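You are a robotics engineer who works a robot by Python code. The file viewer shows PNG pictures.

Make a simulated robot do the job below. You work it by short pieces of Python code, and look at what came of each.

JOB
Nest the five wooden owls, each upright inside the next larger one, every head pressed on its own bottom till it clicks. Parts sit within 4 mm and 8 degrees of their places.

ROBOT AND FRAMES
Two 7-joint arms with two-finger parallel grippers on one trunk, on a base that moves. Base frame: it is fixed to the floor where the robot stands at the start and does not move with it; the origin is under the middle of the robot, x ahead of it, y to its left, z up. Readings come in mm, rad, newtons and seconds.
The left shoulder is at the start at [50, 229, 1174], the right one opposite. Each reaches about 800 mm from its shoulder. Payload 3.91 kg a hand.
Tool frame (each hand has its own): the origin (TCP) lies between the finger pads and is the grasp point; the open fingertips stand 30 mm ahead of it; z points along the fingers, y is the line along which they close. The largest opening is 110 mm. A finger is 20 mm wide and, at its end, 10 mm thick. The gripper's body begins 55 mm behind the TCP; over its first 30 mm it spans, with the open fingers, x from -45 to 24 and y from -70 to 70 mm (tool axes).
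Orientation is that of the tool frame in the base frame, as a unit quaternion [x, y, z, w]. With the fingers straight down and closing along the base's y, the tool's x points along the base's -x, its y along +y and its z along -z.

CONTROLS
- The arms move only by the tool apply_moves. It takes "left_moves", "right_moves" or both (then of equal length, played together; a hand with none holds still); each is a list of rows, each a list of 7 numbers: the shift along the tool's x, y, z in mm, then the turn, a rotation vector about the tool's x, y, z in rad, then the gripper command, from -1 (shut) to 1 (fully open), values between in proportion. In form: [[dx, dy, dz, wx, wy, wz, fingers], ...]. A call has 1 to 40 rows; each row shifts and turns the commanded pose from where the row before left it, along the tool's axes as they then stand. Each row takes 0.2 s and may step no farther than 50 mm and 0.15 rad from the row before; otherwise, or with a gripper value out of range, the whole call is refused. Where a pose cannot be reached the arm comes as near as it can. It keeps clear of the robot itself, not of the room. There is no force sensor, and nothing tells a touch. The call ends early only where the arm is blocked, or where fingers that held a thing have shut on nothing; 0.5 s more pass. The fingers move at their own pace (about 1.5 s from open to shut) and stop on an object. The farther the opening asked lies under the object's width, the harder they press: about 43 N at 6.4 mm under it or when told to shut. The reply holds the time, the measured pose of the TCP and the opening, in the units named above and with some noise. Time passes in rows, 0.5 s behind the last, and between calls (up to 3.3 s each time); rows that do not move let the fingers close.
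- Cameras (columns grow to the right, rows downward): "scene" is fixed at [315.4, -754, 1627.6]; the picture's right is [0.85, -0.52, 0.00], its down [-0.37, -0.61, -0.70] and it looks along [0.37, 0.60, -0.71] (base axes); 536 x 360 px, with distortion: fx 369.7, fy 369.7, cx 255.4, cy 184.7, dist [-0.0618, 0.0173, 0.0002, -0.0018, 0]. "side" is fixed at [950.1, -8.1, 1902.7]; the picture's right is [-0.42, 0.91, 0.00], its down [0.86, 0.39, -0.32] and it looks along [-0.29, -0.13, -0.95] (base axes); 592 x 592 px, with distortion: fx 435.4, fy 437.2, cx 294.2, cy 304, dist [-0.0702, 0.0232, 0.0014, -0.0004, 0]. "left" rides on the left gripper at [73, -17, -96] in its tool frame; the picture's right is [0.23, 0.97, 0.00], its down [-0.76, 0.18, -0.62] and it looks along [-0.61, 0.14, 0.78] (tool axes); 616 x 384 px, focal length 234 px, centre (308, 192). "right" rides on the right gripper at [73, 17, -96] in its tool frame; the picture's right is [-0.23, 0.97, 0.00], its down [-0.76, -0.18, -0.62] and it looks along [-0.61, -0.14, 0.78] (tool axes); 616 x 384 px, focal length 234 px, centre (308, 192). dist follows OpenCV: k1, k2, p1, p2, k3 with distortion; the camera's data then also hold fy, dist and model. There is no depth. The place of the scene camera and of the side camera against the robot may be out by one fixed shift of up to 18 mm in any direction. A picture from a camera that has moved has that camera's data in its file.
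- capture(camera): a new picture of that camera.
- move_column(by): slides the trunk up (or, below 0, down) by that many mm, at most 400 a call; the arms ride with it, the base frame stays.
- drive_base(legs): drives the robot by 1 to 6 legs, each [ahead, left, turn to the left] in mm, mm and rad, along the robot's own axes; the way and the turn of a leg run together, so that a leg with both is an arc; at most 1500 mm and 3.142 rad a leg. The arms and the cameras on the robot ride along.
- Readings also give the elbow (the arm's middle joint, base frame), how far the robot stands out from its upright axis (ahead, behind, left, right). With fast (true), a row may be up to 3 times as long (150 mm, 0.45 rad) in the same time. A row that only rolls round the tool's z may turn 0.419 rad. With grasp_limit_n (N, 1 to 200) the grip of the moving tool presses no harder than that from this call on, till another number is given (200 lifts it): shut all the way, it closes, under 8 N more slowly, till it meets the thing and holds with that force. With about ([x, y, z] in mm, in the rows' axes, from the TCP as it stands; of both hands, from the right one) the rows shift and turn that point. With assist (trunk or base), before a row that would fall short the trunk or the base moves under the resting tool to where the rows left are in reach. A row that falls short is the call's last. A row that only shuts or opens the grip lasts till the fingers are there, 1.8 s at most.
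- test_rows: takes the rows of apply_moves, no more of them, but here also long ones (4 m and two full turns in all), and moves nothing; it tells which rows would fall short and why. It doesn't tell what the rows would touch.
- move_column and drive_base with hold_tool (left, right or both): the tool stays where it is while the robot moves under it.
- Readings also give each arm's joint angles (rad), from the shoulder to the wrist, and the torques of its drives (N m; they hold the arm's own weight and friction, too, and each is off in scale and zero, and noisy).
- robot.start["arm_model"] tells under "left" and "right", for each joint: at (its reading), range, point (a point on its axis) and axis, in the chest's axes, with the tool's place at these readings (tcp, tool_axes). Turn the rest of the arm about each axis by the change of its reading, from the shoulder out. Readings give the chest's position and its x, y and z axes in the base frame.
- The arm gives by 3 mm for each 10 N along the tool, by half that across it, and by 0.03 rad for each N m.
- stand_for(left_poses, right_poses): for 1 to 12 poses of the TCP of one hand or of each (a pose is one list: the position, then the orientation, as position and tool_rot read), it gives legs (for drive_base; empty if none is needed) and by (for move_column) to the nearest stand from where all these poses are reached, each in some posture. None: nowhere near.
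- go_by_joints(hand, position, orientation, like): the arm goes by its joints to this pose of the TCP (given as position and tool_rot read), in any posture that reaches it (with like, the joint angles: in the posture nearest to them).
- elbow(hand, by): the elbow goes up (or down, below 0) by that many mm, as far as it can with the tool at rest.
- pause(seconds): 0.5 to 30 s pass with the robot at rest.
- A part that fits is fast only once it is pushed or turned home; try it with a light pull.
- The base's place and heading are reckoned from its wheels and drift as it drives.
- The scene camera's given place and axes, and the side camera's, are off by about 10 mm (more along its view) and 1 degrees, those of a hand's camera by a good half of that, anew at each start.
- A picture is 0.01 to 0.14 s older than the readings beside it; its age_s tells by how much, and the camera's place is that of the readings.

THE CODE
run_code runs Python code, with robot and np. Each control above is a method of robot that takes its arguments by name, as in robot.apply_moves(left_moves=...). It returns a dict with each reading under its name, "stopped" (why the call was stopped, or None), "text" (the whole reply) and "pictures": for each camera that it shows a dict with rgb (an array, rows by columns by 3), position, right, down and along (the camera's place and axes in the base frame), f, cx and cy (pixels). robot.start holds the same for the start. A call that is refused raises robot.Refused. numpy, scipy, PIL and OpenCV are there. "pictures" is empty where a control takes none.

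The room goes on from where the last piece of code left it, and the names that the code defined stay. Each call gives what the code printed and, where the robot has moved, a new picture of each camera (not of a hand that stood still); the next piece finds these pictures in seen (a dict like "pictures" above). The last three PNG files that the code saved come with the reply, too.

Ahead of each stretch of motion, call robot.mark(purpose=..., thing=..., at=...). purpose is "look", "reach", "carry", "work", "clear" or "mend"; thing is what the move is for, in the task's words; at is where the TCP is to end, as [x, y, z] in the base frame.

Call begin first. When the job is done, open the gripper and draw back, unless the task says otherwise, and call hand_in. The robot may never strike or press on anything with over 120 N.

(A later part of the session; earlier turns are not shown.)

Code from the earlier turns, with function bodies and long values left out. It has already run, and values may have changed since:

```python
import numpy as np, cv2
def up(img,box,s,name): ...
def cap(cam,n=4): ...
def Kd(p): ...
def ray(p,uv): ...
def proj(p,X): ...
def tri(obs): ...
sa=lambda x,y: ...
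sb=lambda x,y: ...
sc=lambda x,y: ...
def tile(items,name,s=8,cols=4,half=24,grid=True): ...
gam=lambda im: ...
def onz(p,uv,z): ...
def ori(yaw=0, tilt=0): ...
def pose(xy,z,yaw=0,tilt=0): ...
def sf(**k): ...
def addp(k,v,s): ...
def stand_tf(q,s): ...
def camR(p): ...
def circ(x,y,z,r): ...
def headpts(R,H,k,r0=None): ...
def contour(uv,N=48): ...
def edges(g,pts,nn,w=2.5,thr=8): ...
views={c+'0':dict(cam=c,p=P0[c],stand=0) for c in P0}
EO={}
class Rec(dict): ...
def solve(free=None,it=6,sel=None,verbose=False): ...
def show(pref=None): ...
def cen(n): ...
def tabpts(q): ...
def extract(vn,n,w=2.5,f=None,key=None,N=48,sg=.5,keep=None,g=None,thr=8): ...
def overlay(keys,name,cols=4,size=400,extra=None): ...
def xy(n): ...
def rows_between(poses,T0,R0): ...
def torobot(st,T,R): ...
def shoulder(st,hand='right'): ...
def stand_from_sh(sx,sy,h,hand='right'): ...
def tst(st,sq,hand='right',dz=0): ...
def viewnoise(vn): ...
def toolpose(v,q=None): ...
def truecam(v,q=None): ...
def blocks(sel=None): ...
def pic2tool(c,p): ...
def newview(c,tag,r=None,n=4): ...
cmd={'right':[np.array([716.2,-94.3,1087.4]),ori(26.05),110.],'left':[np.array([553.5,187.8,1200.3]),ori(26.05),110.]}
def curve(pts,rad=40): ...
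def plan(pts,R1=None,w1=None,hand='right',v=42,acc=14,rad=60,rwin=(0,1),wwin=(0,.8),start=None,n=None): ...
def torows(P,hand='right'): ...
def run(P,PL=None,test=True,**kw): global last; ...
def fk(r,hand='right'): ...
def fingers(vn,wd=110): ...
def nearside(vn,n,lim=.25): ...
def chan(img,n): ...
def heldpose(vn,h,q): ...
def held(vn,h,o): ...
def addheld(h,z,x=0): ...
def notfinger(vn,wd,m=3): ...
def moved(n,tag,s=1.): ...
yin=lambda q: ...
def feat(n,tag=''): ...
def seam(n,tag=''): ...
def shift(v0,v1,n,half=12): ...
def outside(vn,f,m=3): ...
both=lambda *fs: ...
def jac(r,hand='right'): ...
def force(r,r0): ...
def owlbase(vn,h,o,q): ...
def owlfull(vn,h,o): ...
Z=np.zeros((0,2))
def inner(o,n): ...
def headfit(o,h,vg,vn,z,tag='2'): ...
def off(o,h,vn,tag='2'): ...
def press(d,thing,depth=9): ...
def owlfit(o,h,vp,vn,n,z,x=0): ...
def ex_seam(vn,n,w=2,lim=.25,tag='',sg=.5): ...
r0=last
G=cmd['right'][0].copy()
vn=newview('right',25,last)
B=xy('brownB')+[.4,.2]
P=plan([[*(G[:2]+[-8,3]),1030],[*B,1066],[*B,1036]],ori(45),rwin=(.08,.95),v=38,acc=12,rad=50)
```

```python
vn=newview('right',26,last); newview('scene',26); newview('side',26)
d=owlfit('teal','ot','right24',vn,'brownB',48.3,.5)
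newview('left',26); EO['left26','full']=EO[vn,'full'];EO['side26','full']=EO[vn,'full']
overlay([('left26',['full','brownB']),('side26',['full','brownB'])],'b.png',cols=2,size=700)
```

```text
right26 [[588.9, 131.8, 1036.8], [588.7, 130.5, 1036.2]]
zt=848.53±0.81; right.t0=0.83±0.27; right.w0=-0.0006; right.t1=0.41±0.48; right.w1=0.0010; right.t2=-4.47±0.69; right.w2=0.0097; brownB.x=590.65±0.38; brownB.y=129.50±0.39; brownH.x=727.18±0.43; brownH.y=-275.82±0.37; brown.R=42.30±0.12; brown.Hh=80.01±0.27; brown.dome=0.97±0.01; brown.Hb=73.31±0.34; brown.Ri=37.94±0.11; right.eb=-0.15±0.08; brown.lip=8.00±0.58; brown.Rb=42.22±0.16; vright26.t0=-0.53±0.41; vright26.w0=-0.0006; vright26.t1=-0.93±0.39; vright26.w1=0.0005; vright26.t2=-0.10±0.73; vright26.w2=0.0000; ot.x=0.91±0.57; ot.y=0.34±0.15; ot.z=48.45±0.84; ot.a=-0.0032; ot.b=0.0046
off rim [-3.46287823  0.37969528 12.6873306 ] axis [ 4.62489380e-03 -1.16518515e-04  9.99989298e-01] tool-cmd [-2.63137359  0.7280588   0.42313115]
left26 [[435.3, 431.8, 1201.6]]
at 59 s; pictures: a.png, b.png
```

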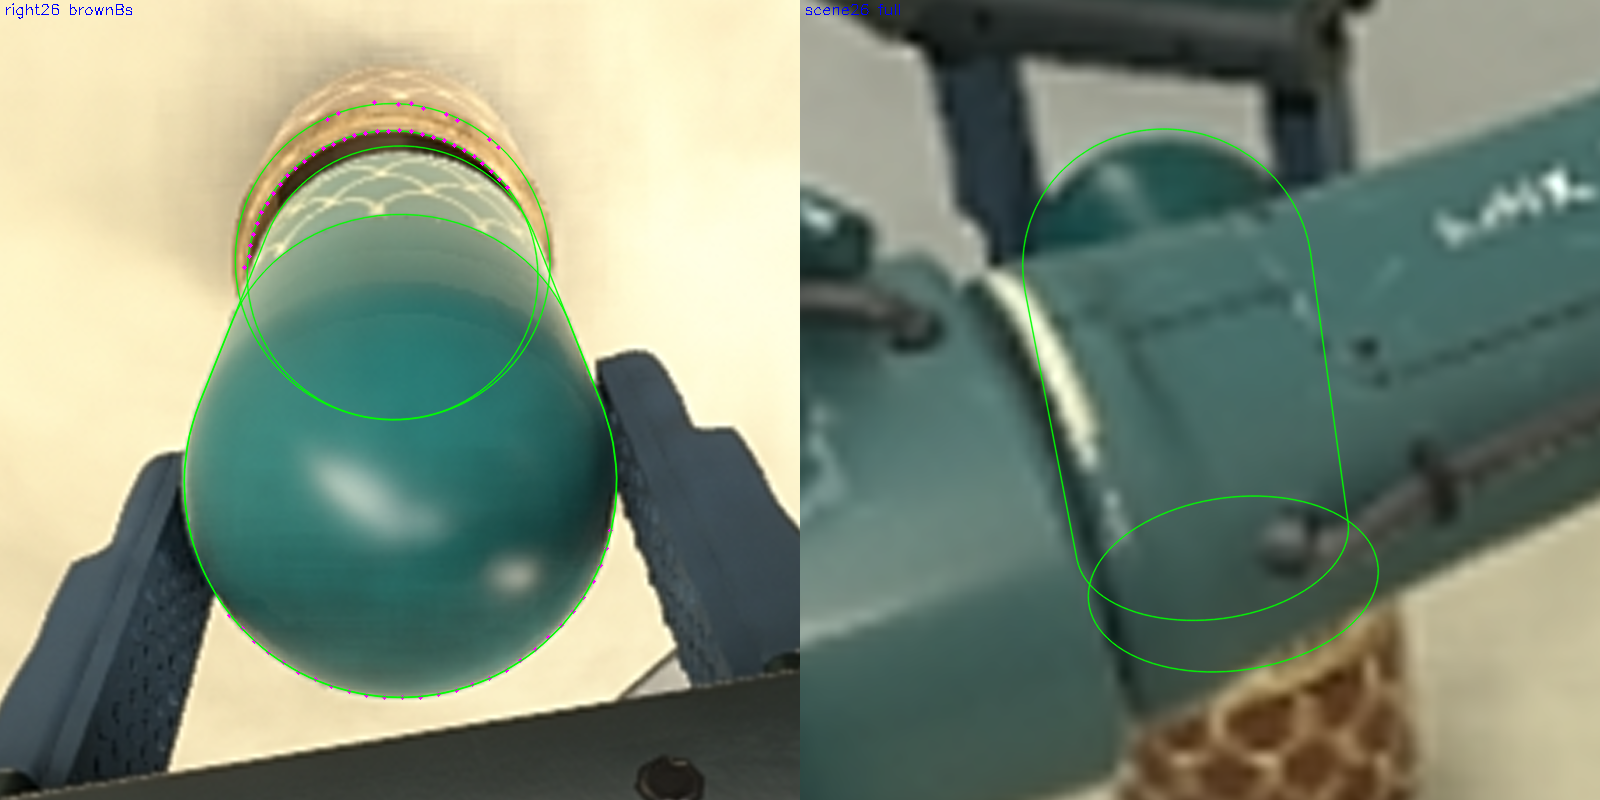

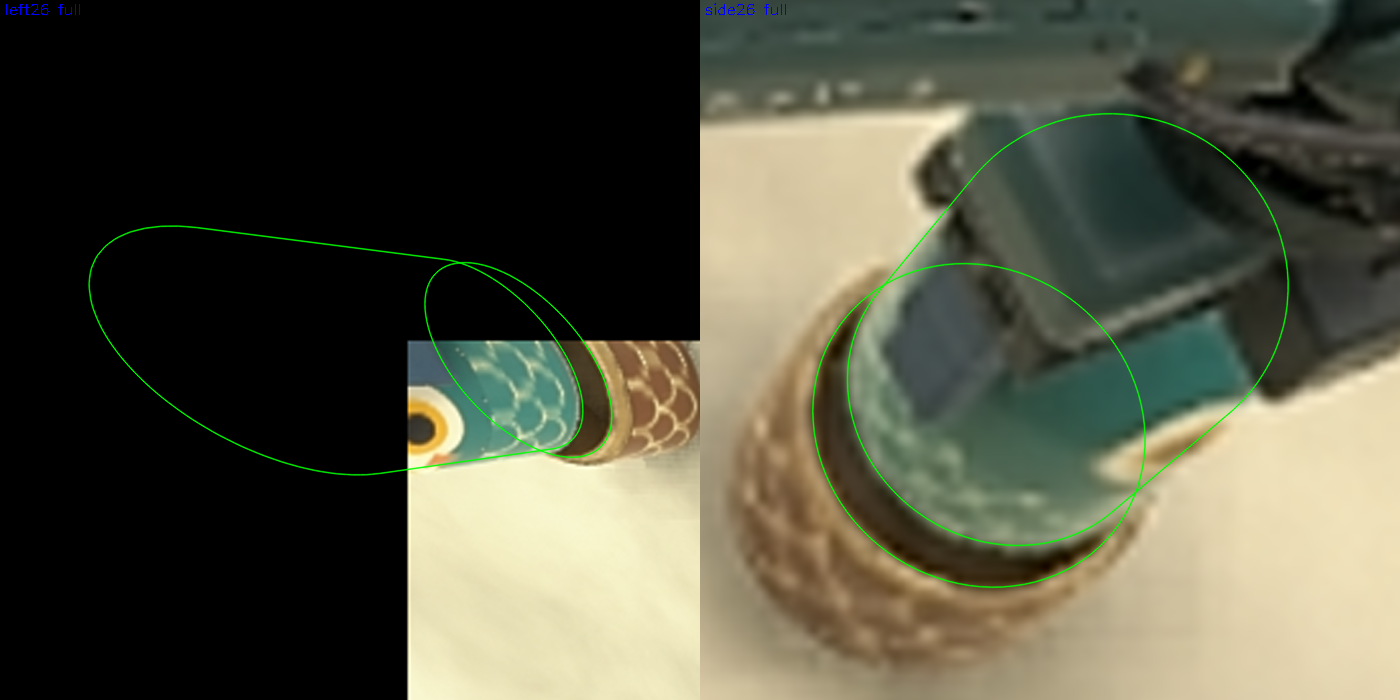

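```python
r0=last
G=cmd['right'][0]+[2.8,-.4,-81.2]
robot.mark(purpose='carry',thing='teal owl',at=G.tolist())
P=plan([[*G[:2],1030],G],v=15,acc=6,rad=3); P.append([G,P[-1][1],0.]); P.append([G,P[-1][1],80.])
run(P); print('F',force(last,r0))
vn=newview('right',27,last); tile([(views[vn]['p']['rgb'],(305,145),vn)],'a.png',s=5,cols=1,half=92)
```

```text
rows 10 t 61.0 stopped None cmd [593.7 129.1 954.8] err [-0.   0.1  0.2] rot [-0.    -0.004 -0.003] width 79.5
 q [1.442, 0.529, -1.525, 2.049, 1.459, -1.606, 1.19] tau [11.82, -0.33, 6.35, 0.33, 0.08, 0.14, -0.01] chest [236.6, 34.0, 1172.3]
F [3.2 1.  1.5]
right27 [[594.0, 130.3, 956.4], [593.7, 129.2, 955.0]]
at 61 s; pictures: scene, right, side, a.png
```

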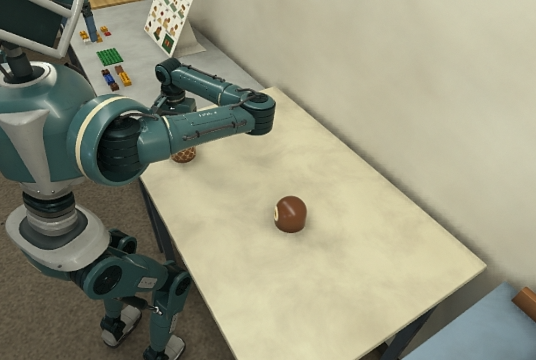

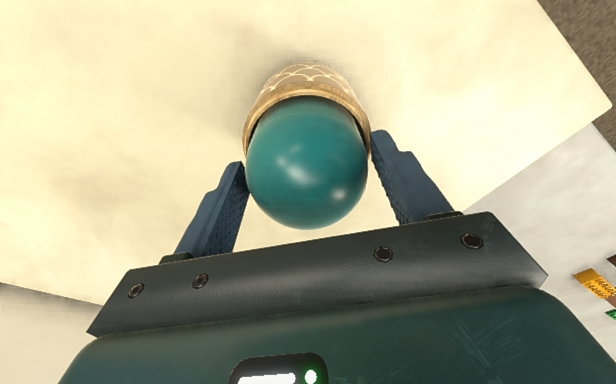

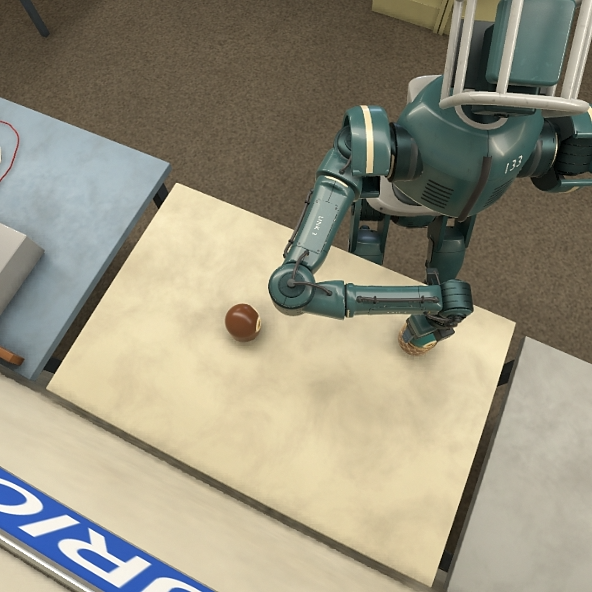

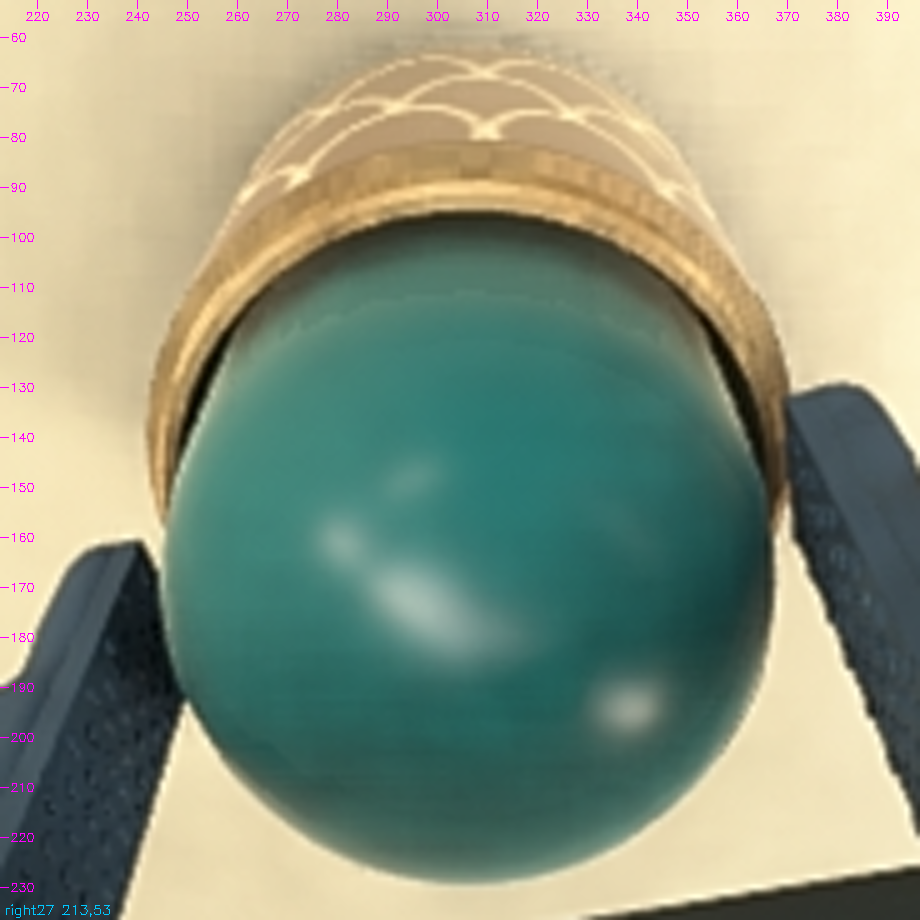

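```python
H=xy('brownH')
robot.mark(purpose='reach',thing='brown owl head',at=[*map(float,H),897.])
P=plan([[*G[:2],1032],[*H,1020],[*H,974]],ori(-20),110,rwin=(.12,.95),wwin=(.05,.6),rad=45)
run(P);
```

```text
rows 16 t 64.5 stopped None cmd [ 727.2 -275.8  974. ] err [-1.2  0.9  0.1] rot [-0.001 -0.006 -0.001] width 108.9
 q [1.433, 1.78, -1.489, 1.997, 1.573, -1.506, 1.021] tau [3.31, 1.54, 6.31, -0.12, -0.04, 0.22, 0.03] chest [238.2, 34.0, 1173.6]
at 65 s; pictures: scene, right, side
```

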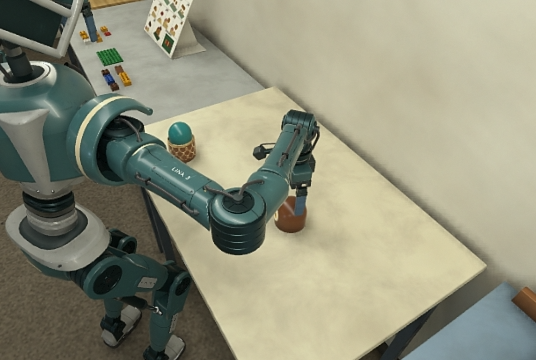

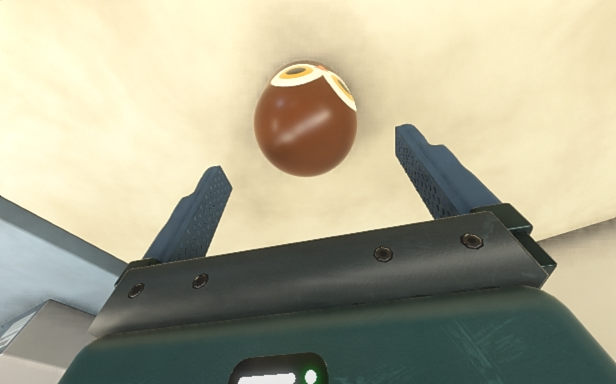

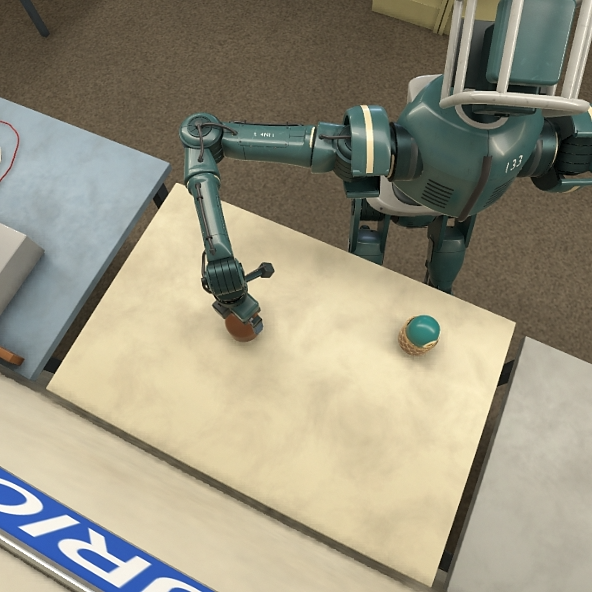

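```python
vn=newview('right',28,last); newview('scene',28); newview('side',28); newview('left',28)
fin=inner('teal','brownB'); moved('brownB','2',2)
def ex_seam(vn,n,w=2,lim=.25,tag='',sg=.5):
    f=views[vn]['p']['rgb'].astype(float); rg=(f[...,0]-f[...,1])/(f[...,0]+f[...,1]+1); gb=(f[...,1]-f[...,2])/(f[...,1]+f[...,2]+1)
    g={'redB':300*rg-120*gb,'tealB':-300*rg-200*gb,'brownB':-400*gb}.get(n,-chan(f,''))
    extract(vn,n,w,f=seam(n,tag),key=n+'s',keep=nearside(vn,n,lim),g=g,N=80,sg=sg,thr=5)
EO.pop(('right26','brownBs'))
for w in(3,1.5):
    ex_seam('right27','brownB',w,.4,'2'); extract('right27','brownB',w,f=feat('brownB','2'),keep=lambda p,n:n[:,1]<-.15,N=80)
    extract('right27','tealH',w,f=fin,key='in',keep=lambda p,n:n[:,1]>.6,N=80)
    extract(vn,'brownH',w,keep=both(notfinger(vn,110),lambda p,n:n[:,1]>-.2),N=64); solve(it=2)
show(('zt','brown','inteal','v'+vn)); print(toolpose(views[vn])[0]-cmd['right'][0])
for c in('scene28','side28','left28'): EO[c,'in']=(fin,Z,Z,1); EO[c,'brownBs']=(seam('brownB','2'),Z,Z,1)
overlay([(vn,'brownH'),('right27',['in','brownBs','brownB']),('scene28',['in','brownBs']),('side28',['in','brownBs']),('left28',['in','brownBs'])],'a.png',cols=3,size=560)
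```

```text
right28 [[727.1, -275.5, 974.1], [726.0, -274.9, 974.1]]
left28 [[435.3, 431.7, 1201.6]]
zt=848.63±0.80; brownB.x=590.64±0.38; brownB.y=129.33±0.38; brownH.x=727.25±0.42; brownH.y=-276.07±0.34; brown.R=42.41±0.12; brown.Hh=80.06±0.26; brown.dome=0.98±0.01; brown.Hb=73.47±0.34; brown.Ri=37.85±0.11; brown.lip=8.51±0.47; brown.Rb=42.71±0.15; vright28.t0=-0.70±0.41; vright28.w0=0.0004; vright28.t1=0.75±0.40; vright28.w1=0.0004; vright28.t2=0.76±0.48; vright28.w2=0.0000; inteal.x=592.42±1.09; inteal.y=129.25±0.86; inteal.z=5.17±1.13; brownB2.x=591.63±0.76; brownB2.y=129.34±0.73
[-1.33034999  1.39072754  0.83736616]
at 65 s; pictures: a.png
```

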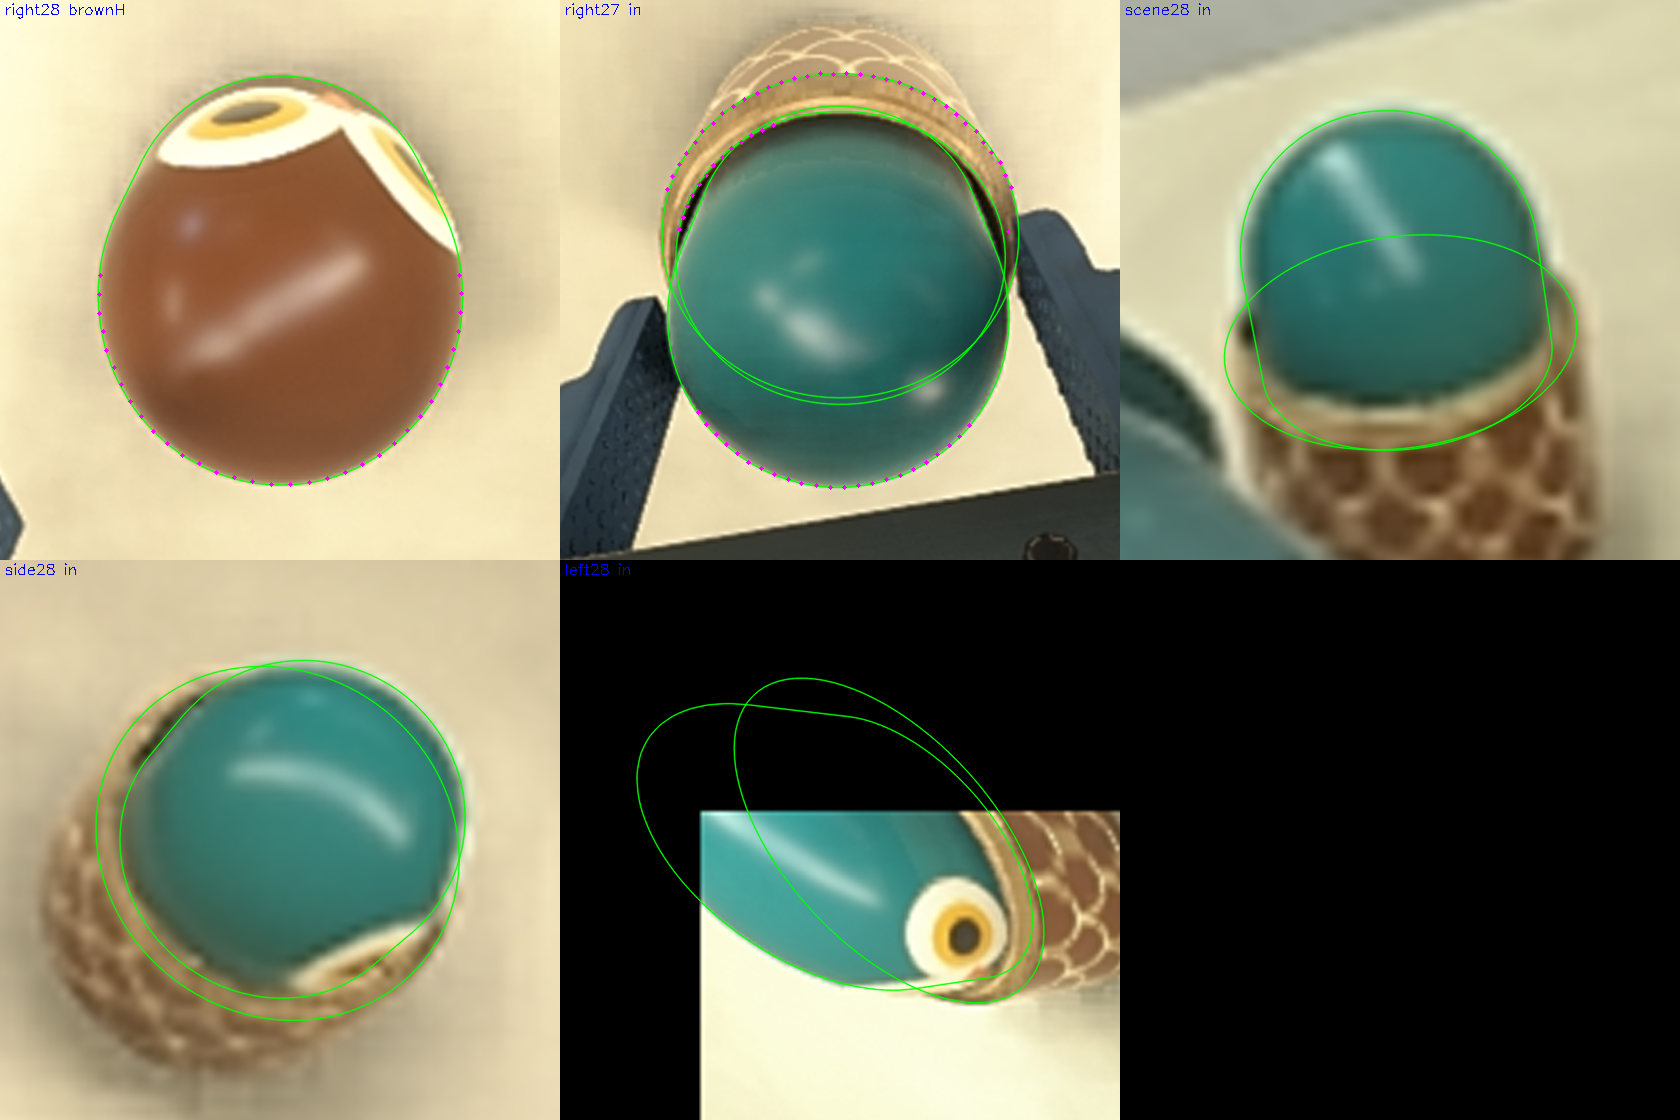

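```python
G=np.array([728.,-276.9,899.])
robot.mark(purpose='reach',thing='brown owl head',at=G.tolist())
P=plan([G],w1=99,wwin=(0,1)); P.append([G,P[-1][1],0.])
run(P);
```

```text
rows 6 t 66.8 stopped None cmd [ 728.  -276.9  899. ] err [-1.5  0.3 -1.5] rot [-0.001 -0.004 -0.001] width 85.1
 q [1.306, 1.733, -1.627, 1.95, 1.491, -1.258, 1.031] tau [4.16, 3.09, 6.19, -0.04, 0.06, 0.16, -0.01] chest [238.2, 34.1, 1173.6]
at 67 s; pictures: scene, right, side
```

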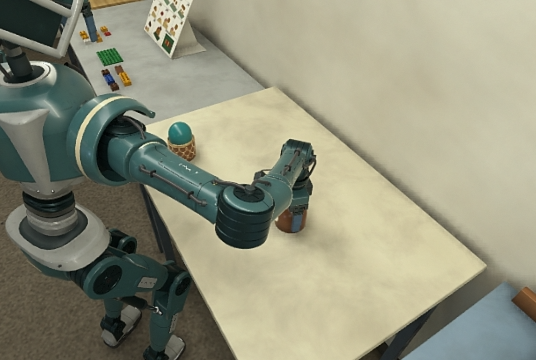

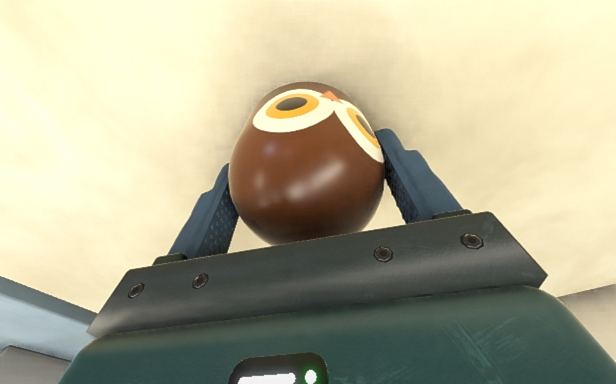

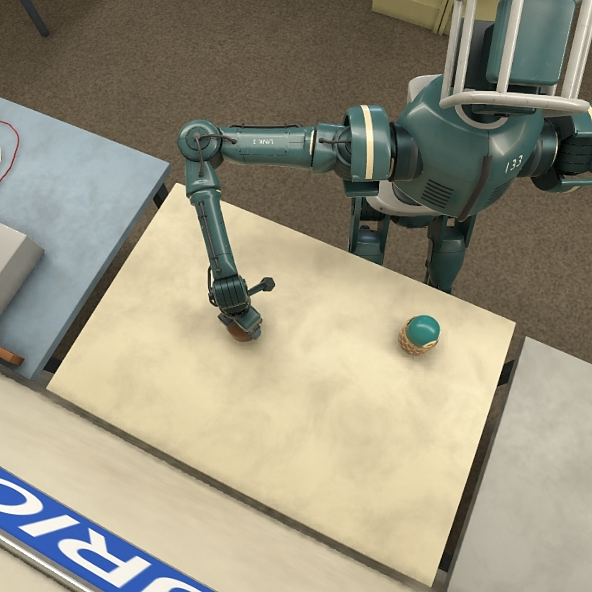

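```python
newview('right',29,last)
B=np.array([591.8,128.8])
robot.mark(purpose='carry',thing='brown owl head',at=[*map(float,B),963.])
P=plan([[*(G[:2]+[-4,12]),1035],[*B,1050],[*B,1003]],ori(45),rwin=(.12,.9),rad=60,v=40,acc=12)
run(P);
```

```text
right29 [[726.0, -277.5, 897.7], [726.5, -276.6, 897.5]]
rows 18 t 70.9 stopped None cmd [ 591.8  128.8 1003. ] err [-2.4  1.2 -0.3] rot [-0.    -0.004  0.   ] width 85.1
 q [1.538, 0.522, -1.459, 2.063, 1.585, -1.67, 1.208] tau [11.62, 0.26, 6.25, -0.08, -0.04, 0.25, -0.02] chest [237.0, 33.8, 1171.4]
at 71 s; pictures: scene, right, side
```

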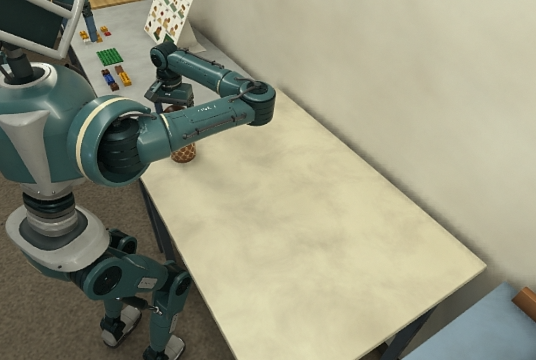

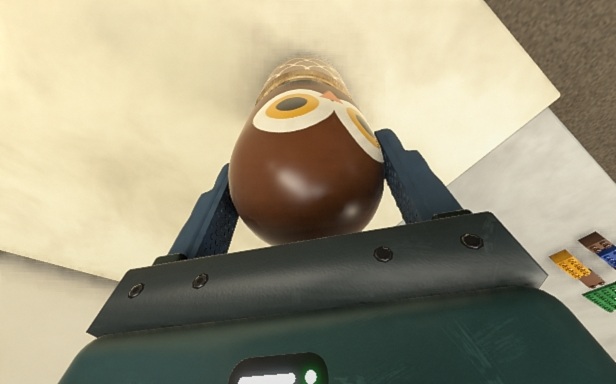

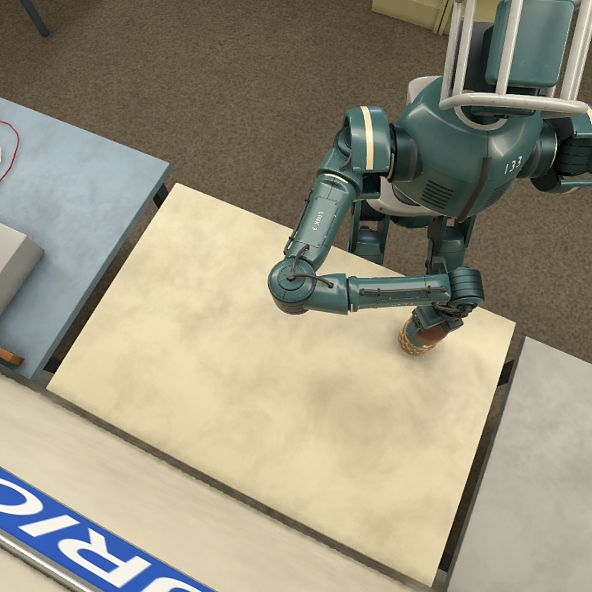

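```python
vn=newview('right',30,last); newview('side',30); newview('left',30)
d=headfit('brown','hn','right29',vn,49.5)
for c in('side30','left30'): EO[c,'hn']=(held(vn,'hn','brown'),Z,Z,1);EO[c,'brownBs']=(seam('brownB','2'),Z,Z,1)
overlay([(c,['hn','brownBs']) for c in('side30','left30')],'b.png',cols=2,size=700)
```

```text
right30 [[590.7, 129.3, 1002.5], [589.4, 130.0, 1002.7]]
left30 [[435.2, 431.8, 1201.5]]
zt=848.63±0.77; brownB.x=590.62±0.37; brownB.y=129.28±0.38; brownH.x=727.19±0.41; brownH.y=-276.12±0.33; brown.R=42.42±0.12; brown.Hh=80.13±0.25; brown.dome=0.98±0.01; brown.Hb=73.51±0.34; brown.Ri=37.84±0.11; brown.lip=8.41±0.45; brown.Rb=42.75±0.14; brownB2.x=592.03±0.61; brownB2.y=129.25±0.57; vright30.t0=-0.44±0.55; vright30.w0=0.0000; vright30.t1=0.10±0.54; vright30.w1=0.0002; vright30.t2=-0.33±0.72; vright30.w2=-0.0001; hn.x=0.14±0.34; hn.y=0.11±0.12; hn.z=48.55±0.74; hn.a=-0.0002; hn.b=0.0025
off seat [-2.37653444  0.45932206 39.9948382 ] axis [-0.00267482  0.00185288  0.99999471] tool-cmd [-2.18579209  0.93768501 -0.72347661]
at 71 s; pictures: a.png, b.png
```

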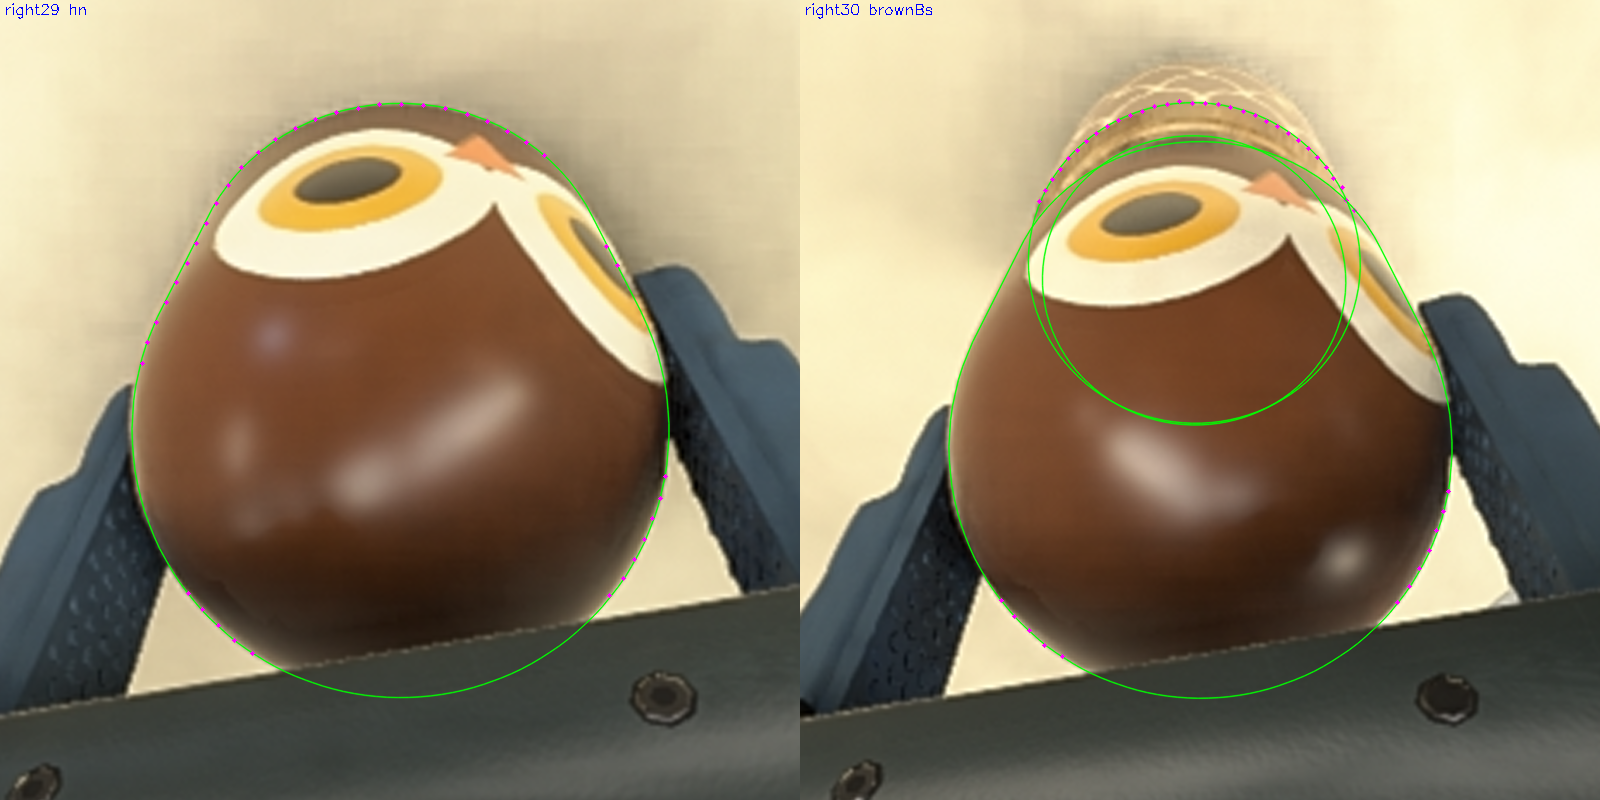

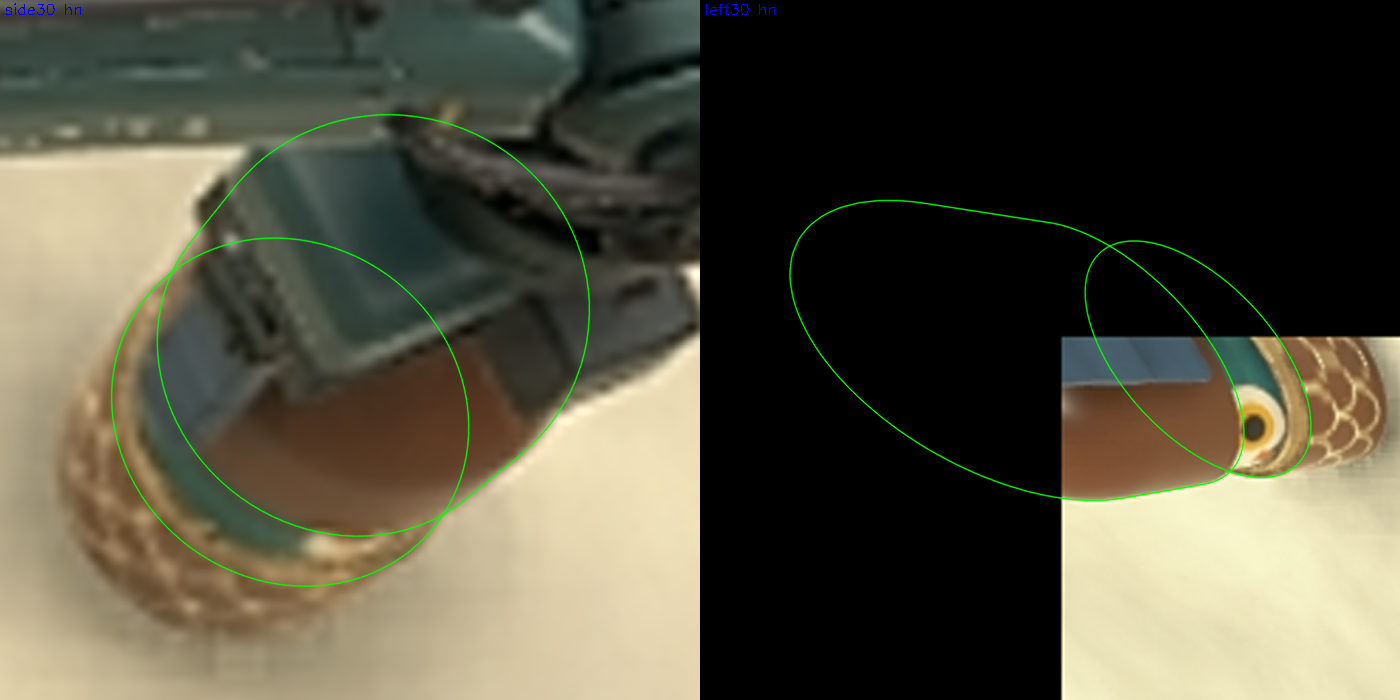

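```python
r0=last
press(np.array([-1.1,.1,40.]),'brown owl head',10.5)
vn=newview('right',31,last); newview('side',31); newview('left',31)
tile([(views[vn]['p']['rgb'],(307,120),vn),(views['left31']['p']['rgb'],(70,60),'left')],'a.png',s=6,cols=2,half=70)
tile([(views['side31']['p']['rgb'],(423,330),'')],'b.png',s=12,cols=1,half=30)
```

```text
rows 7 t 72.4 stopped None cmd [592.9 128.7 963. ] err [-1.9  2.   0.9] rot [-0.    -0.004  0.   ] width 85.1
 q [1.464, 0.527, -1.517, 2.059, 1.485, -1.616, 1.196] tau [10.14, 0.09, 5.48, -0.2, 0.02, 0.32, -0.05] chest [237.0, 33.7, 1171.5]
F [ 0.4 -0.8  4. ] fk [  1.5277317    0.0940304  -39.81702517]
rows 3 t 73.3 stopped None cmd [592.9 128.7 952.5] err [-1.4  1.2 10.2] rot [ 0.006 -0.008  0.   ] width 85.1
 q [1.459, 0.529, -1.517, 2.058, 1.475, -1.613, 1.192] tau [5.06, -1.64, 0.29, -0.14, -0.06, 1.02, 0.08] chest [236.5, 33.0, 1170.7]
F [ 3.  -4.7 21.6] fk [ 1.22203808 -0.09964006 -1.83048278]
right31 [[592.9, 128.8, 962.6], [591.5, 129.9, 962.7]]
left31 [[434.4, 430.1, 1201.1], [435.2, 431.8, 1201.5]]
at 73 s; pictures: scene, right, side, a.png, b.png
```

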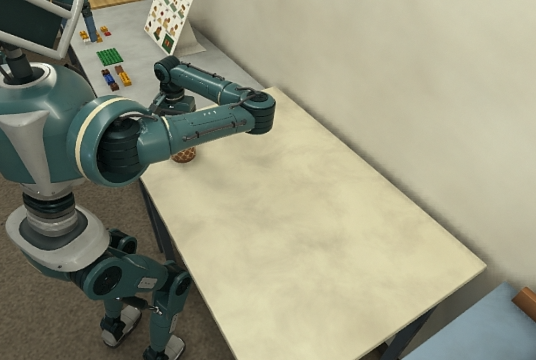

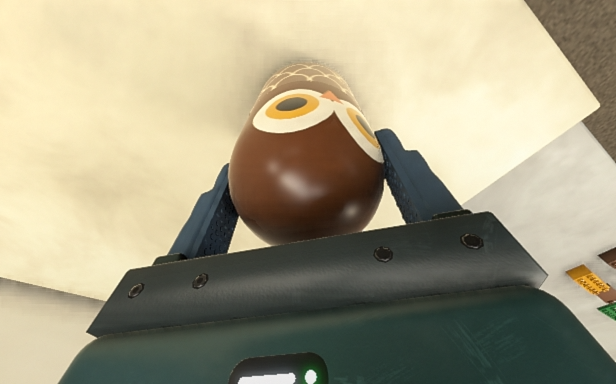

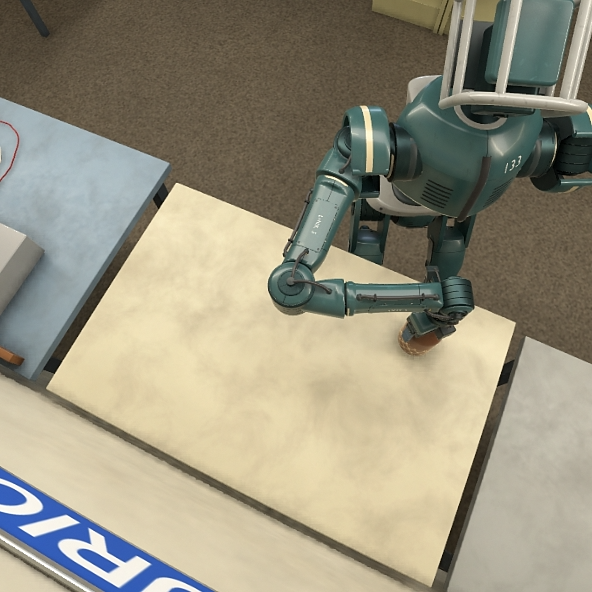

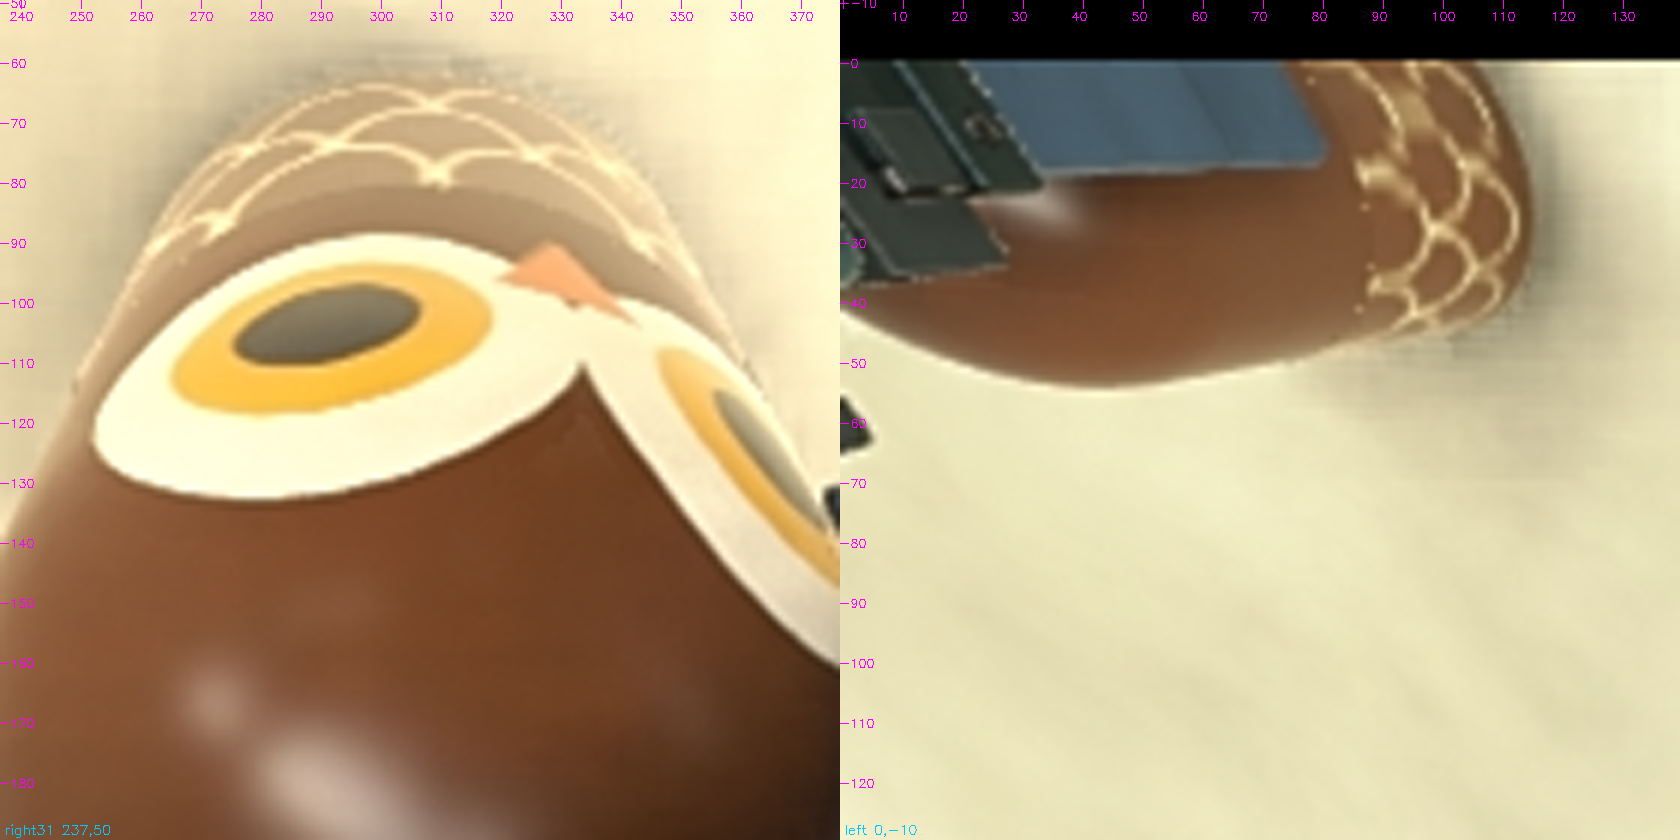

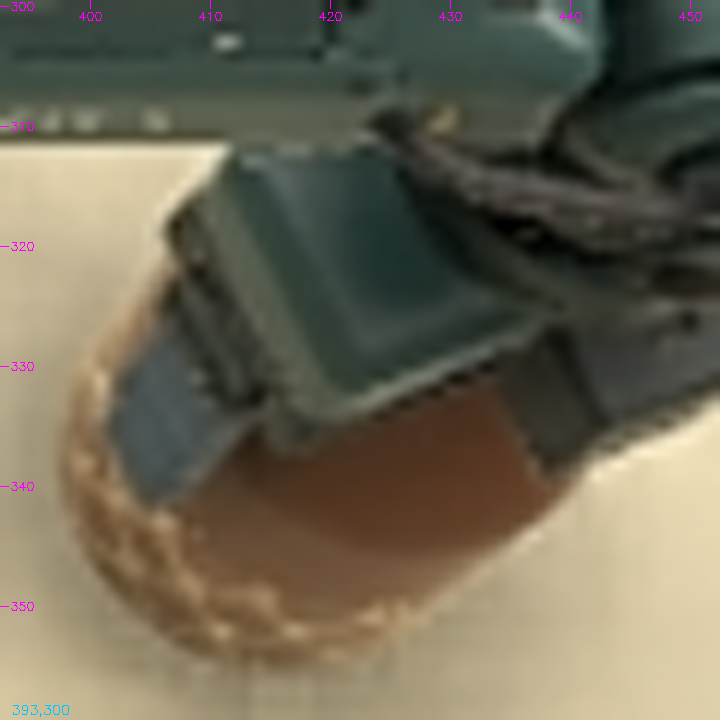

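```python
G=cmd['right'][0].copy(); G[2]=972
robot.mark(purpose='work',thing='brown owl head',at=G.tolist())
run(plan([G],v=9,acc=10)); print('F',force(last,r0))
vn=newview('right',32,last); newview('left',32); newview('scene',32)
tile([(views[vn]['p']['rgb'],(307,120),vn),(views['left32']['p']['rgb'],(70,60),'left')],'a.png',s=6,cols=2,half=70)
tile([(views[a]['p']['rgb'],(183,150),a) for a in('scene28','scene32')],'b.png',s=12,cols=2,half=24)
```

```text
rows 3 t 74.1 stopped None cmd [592.9 128.7 972. ] err [-1.3  0.8 -0.8] rot [ 0.002 -0.006  0.   ] width 85.1
 q [1.475, 0.525, -1.503, 2.061, 1.503, -1.63, 1.199] tau [13.23, -0.59, 7.56, 0.38, 0.01, 0.1, 0.02] chest [237.7, 34.7, 1169.8]
F [ 1.4 -0.3 -5.3]
right32 [[592.1, 129.0, 971.6], [591.6, 129.5, 971.2]]
left32 [[435.7, 432.4, 1201.1], [434.4, 430.1, 1201.1]]
at 74 s; pictures: scene, right, side, a.png, b.png
```

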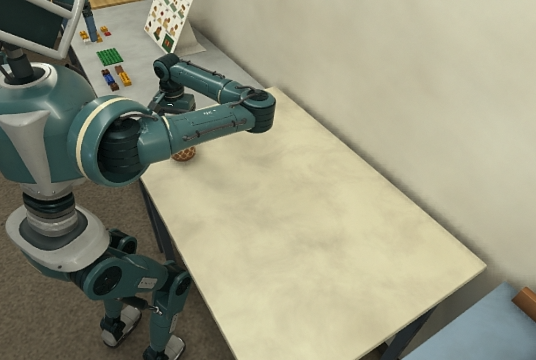

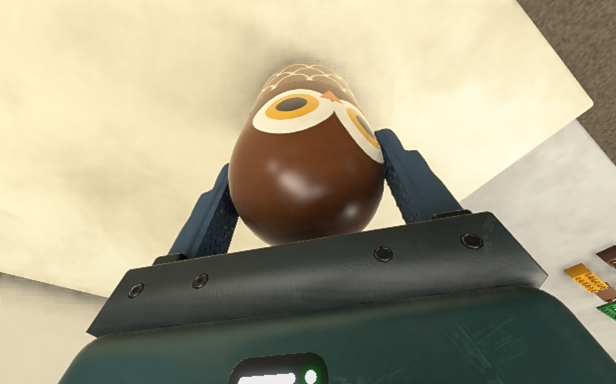

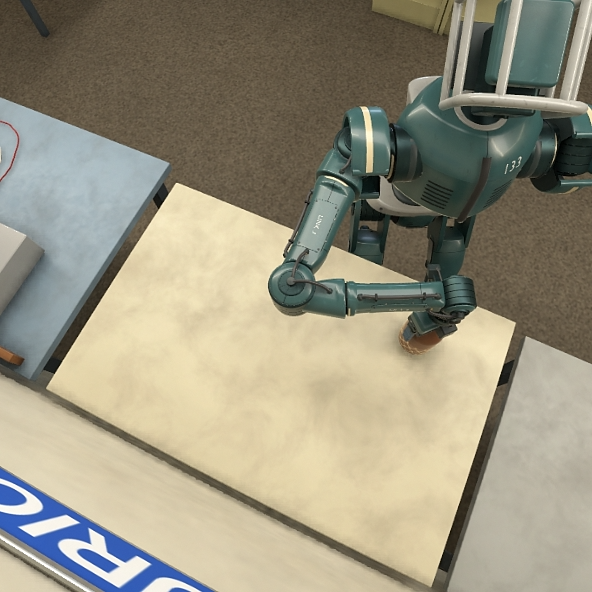

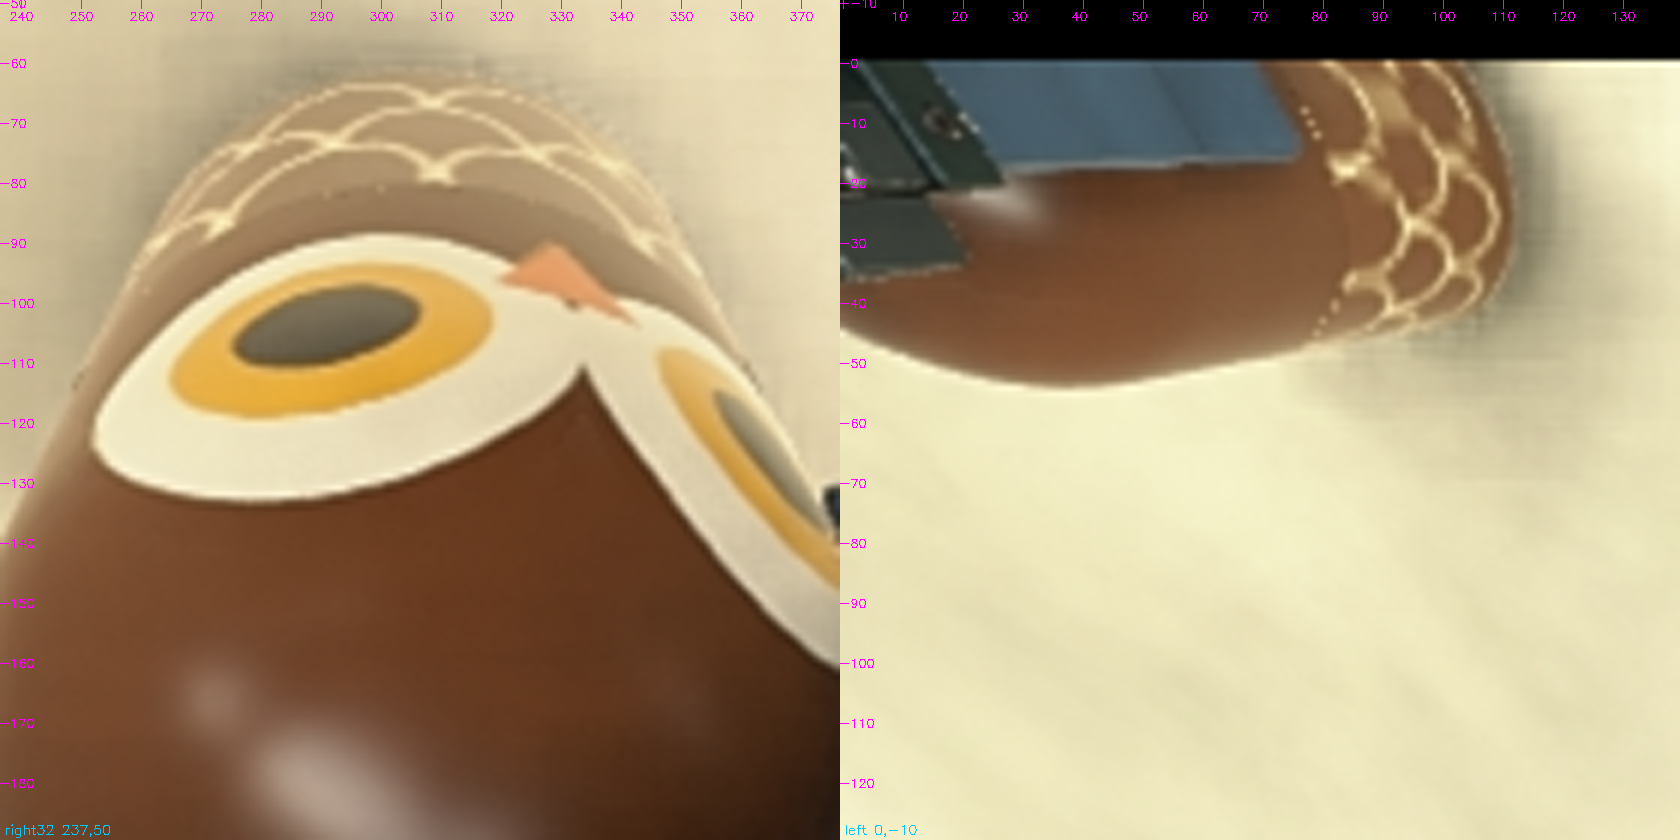

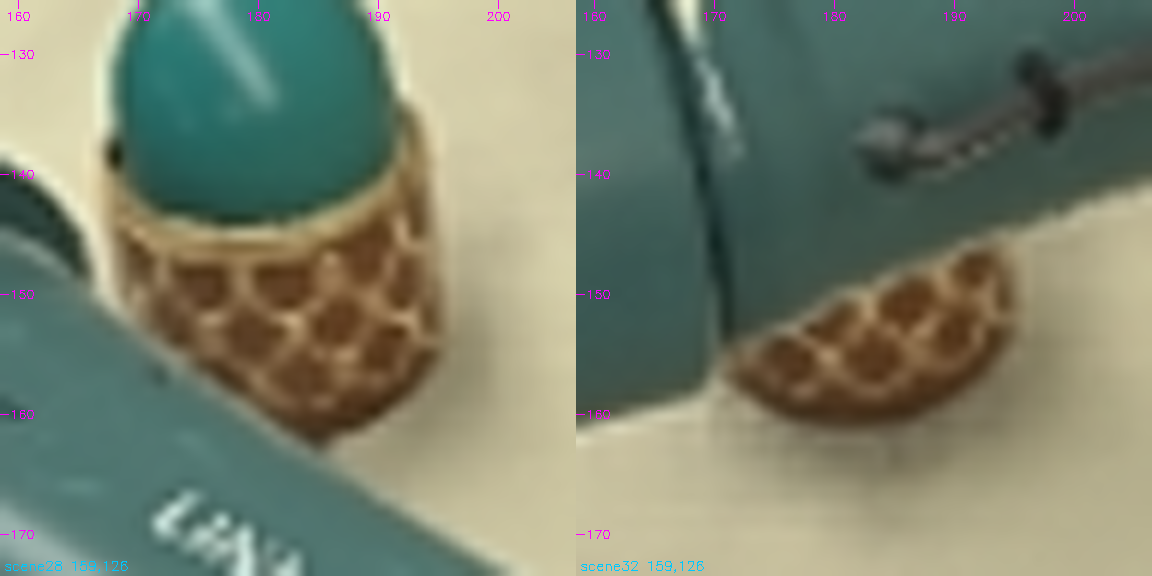

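```python
G=cmd['right'][0].copy(); G[2]=962.2
robot.mark(purpose='carry',thing='nested owls',at=G.tolist())
P=plan([G],v=5,acc=6); P.append([G,P[-1][1],0.]); run(P)
E=[690.,-90.,1095.]
robot.mark(purpose='clear',thing='nested owls',at=E)
P=[[G,cmd['right'][1],110.]]; P+=plan([[*G[:2],1085],E],ori(26),start=P[0],rwin=(.3,1),rad=45)
run(P);
```

```text
rows 4 t 75.6 stopped None cmd [592.9 128.7 962.2] err [-1.1  1.1 -0.1] rot [ 0.004 -0.005  0.   ] width 85.1
 q [1.459, 0.529, -1.513, 2.059, 1.482, -1.618, 1.194] tau [12.67, 0.17, 7.22, 0.13, -0.06, 0.1, 0.01] chest [237.8, 34.7, 1170.0]
rows 13 t 79.1 stopped None cmd [ 690.  -90. 1095.] err [-1.8 -1.1 -1.5] rot [ 0.003 -0.005 -0.004] width 110.1
 q [1.681, 1.279, -1.299, 2.135, 1.803, -1.868, 0.899] tau [8.32, -1.43, 5.67, -1.16, -0.04, 0.04, 0.01] chest [237.3, 34.4, 1173.3]
at 79 s; pictures: scene, right, side
```

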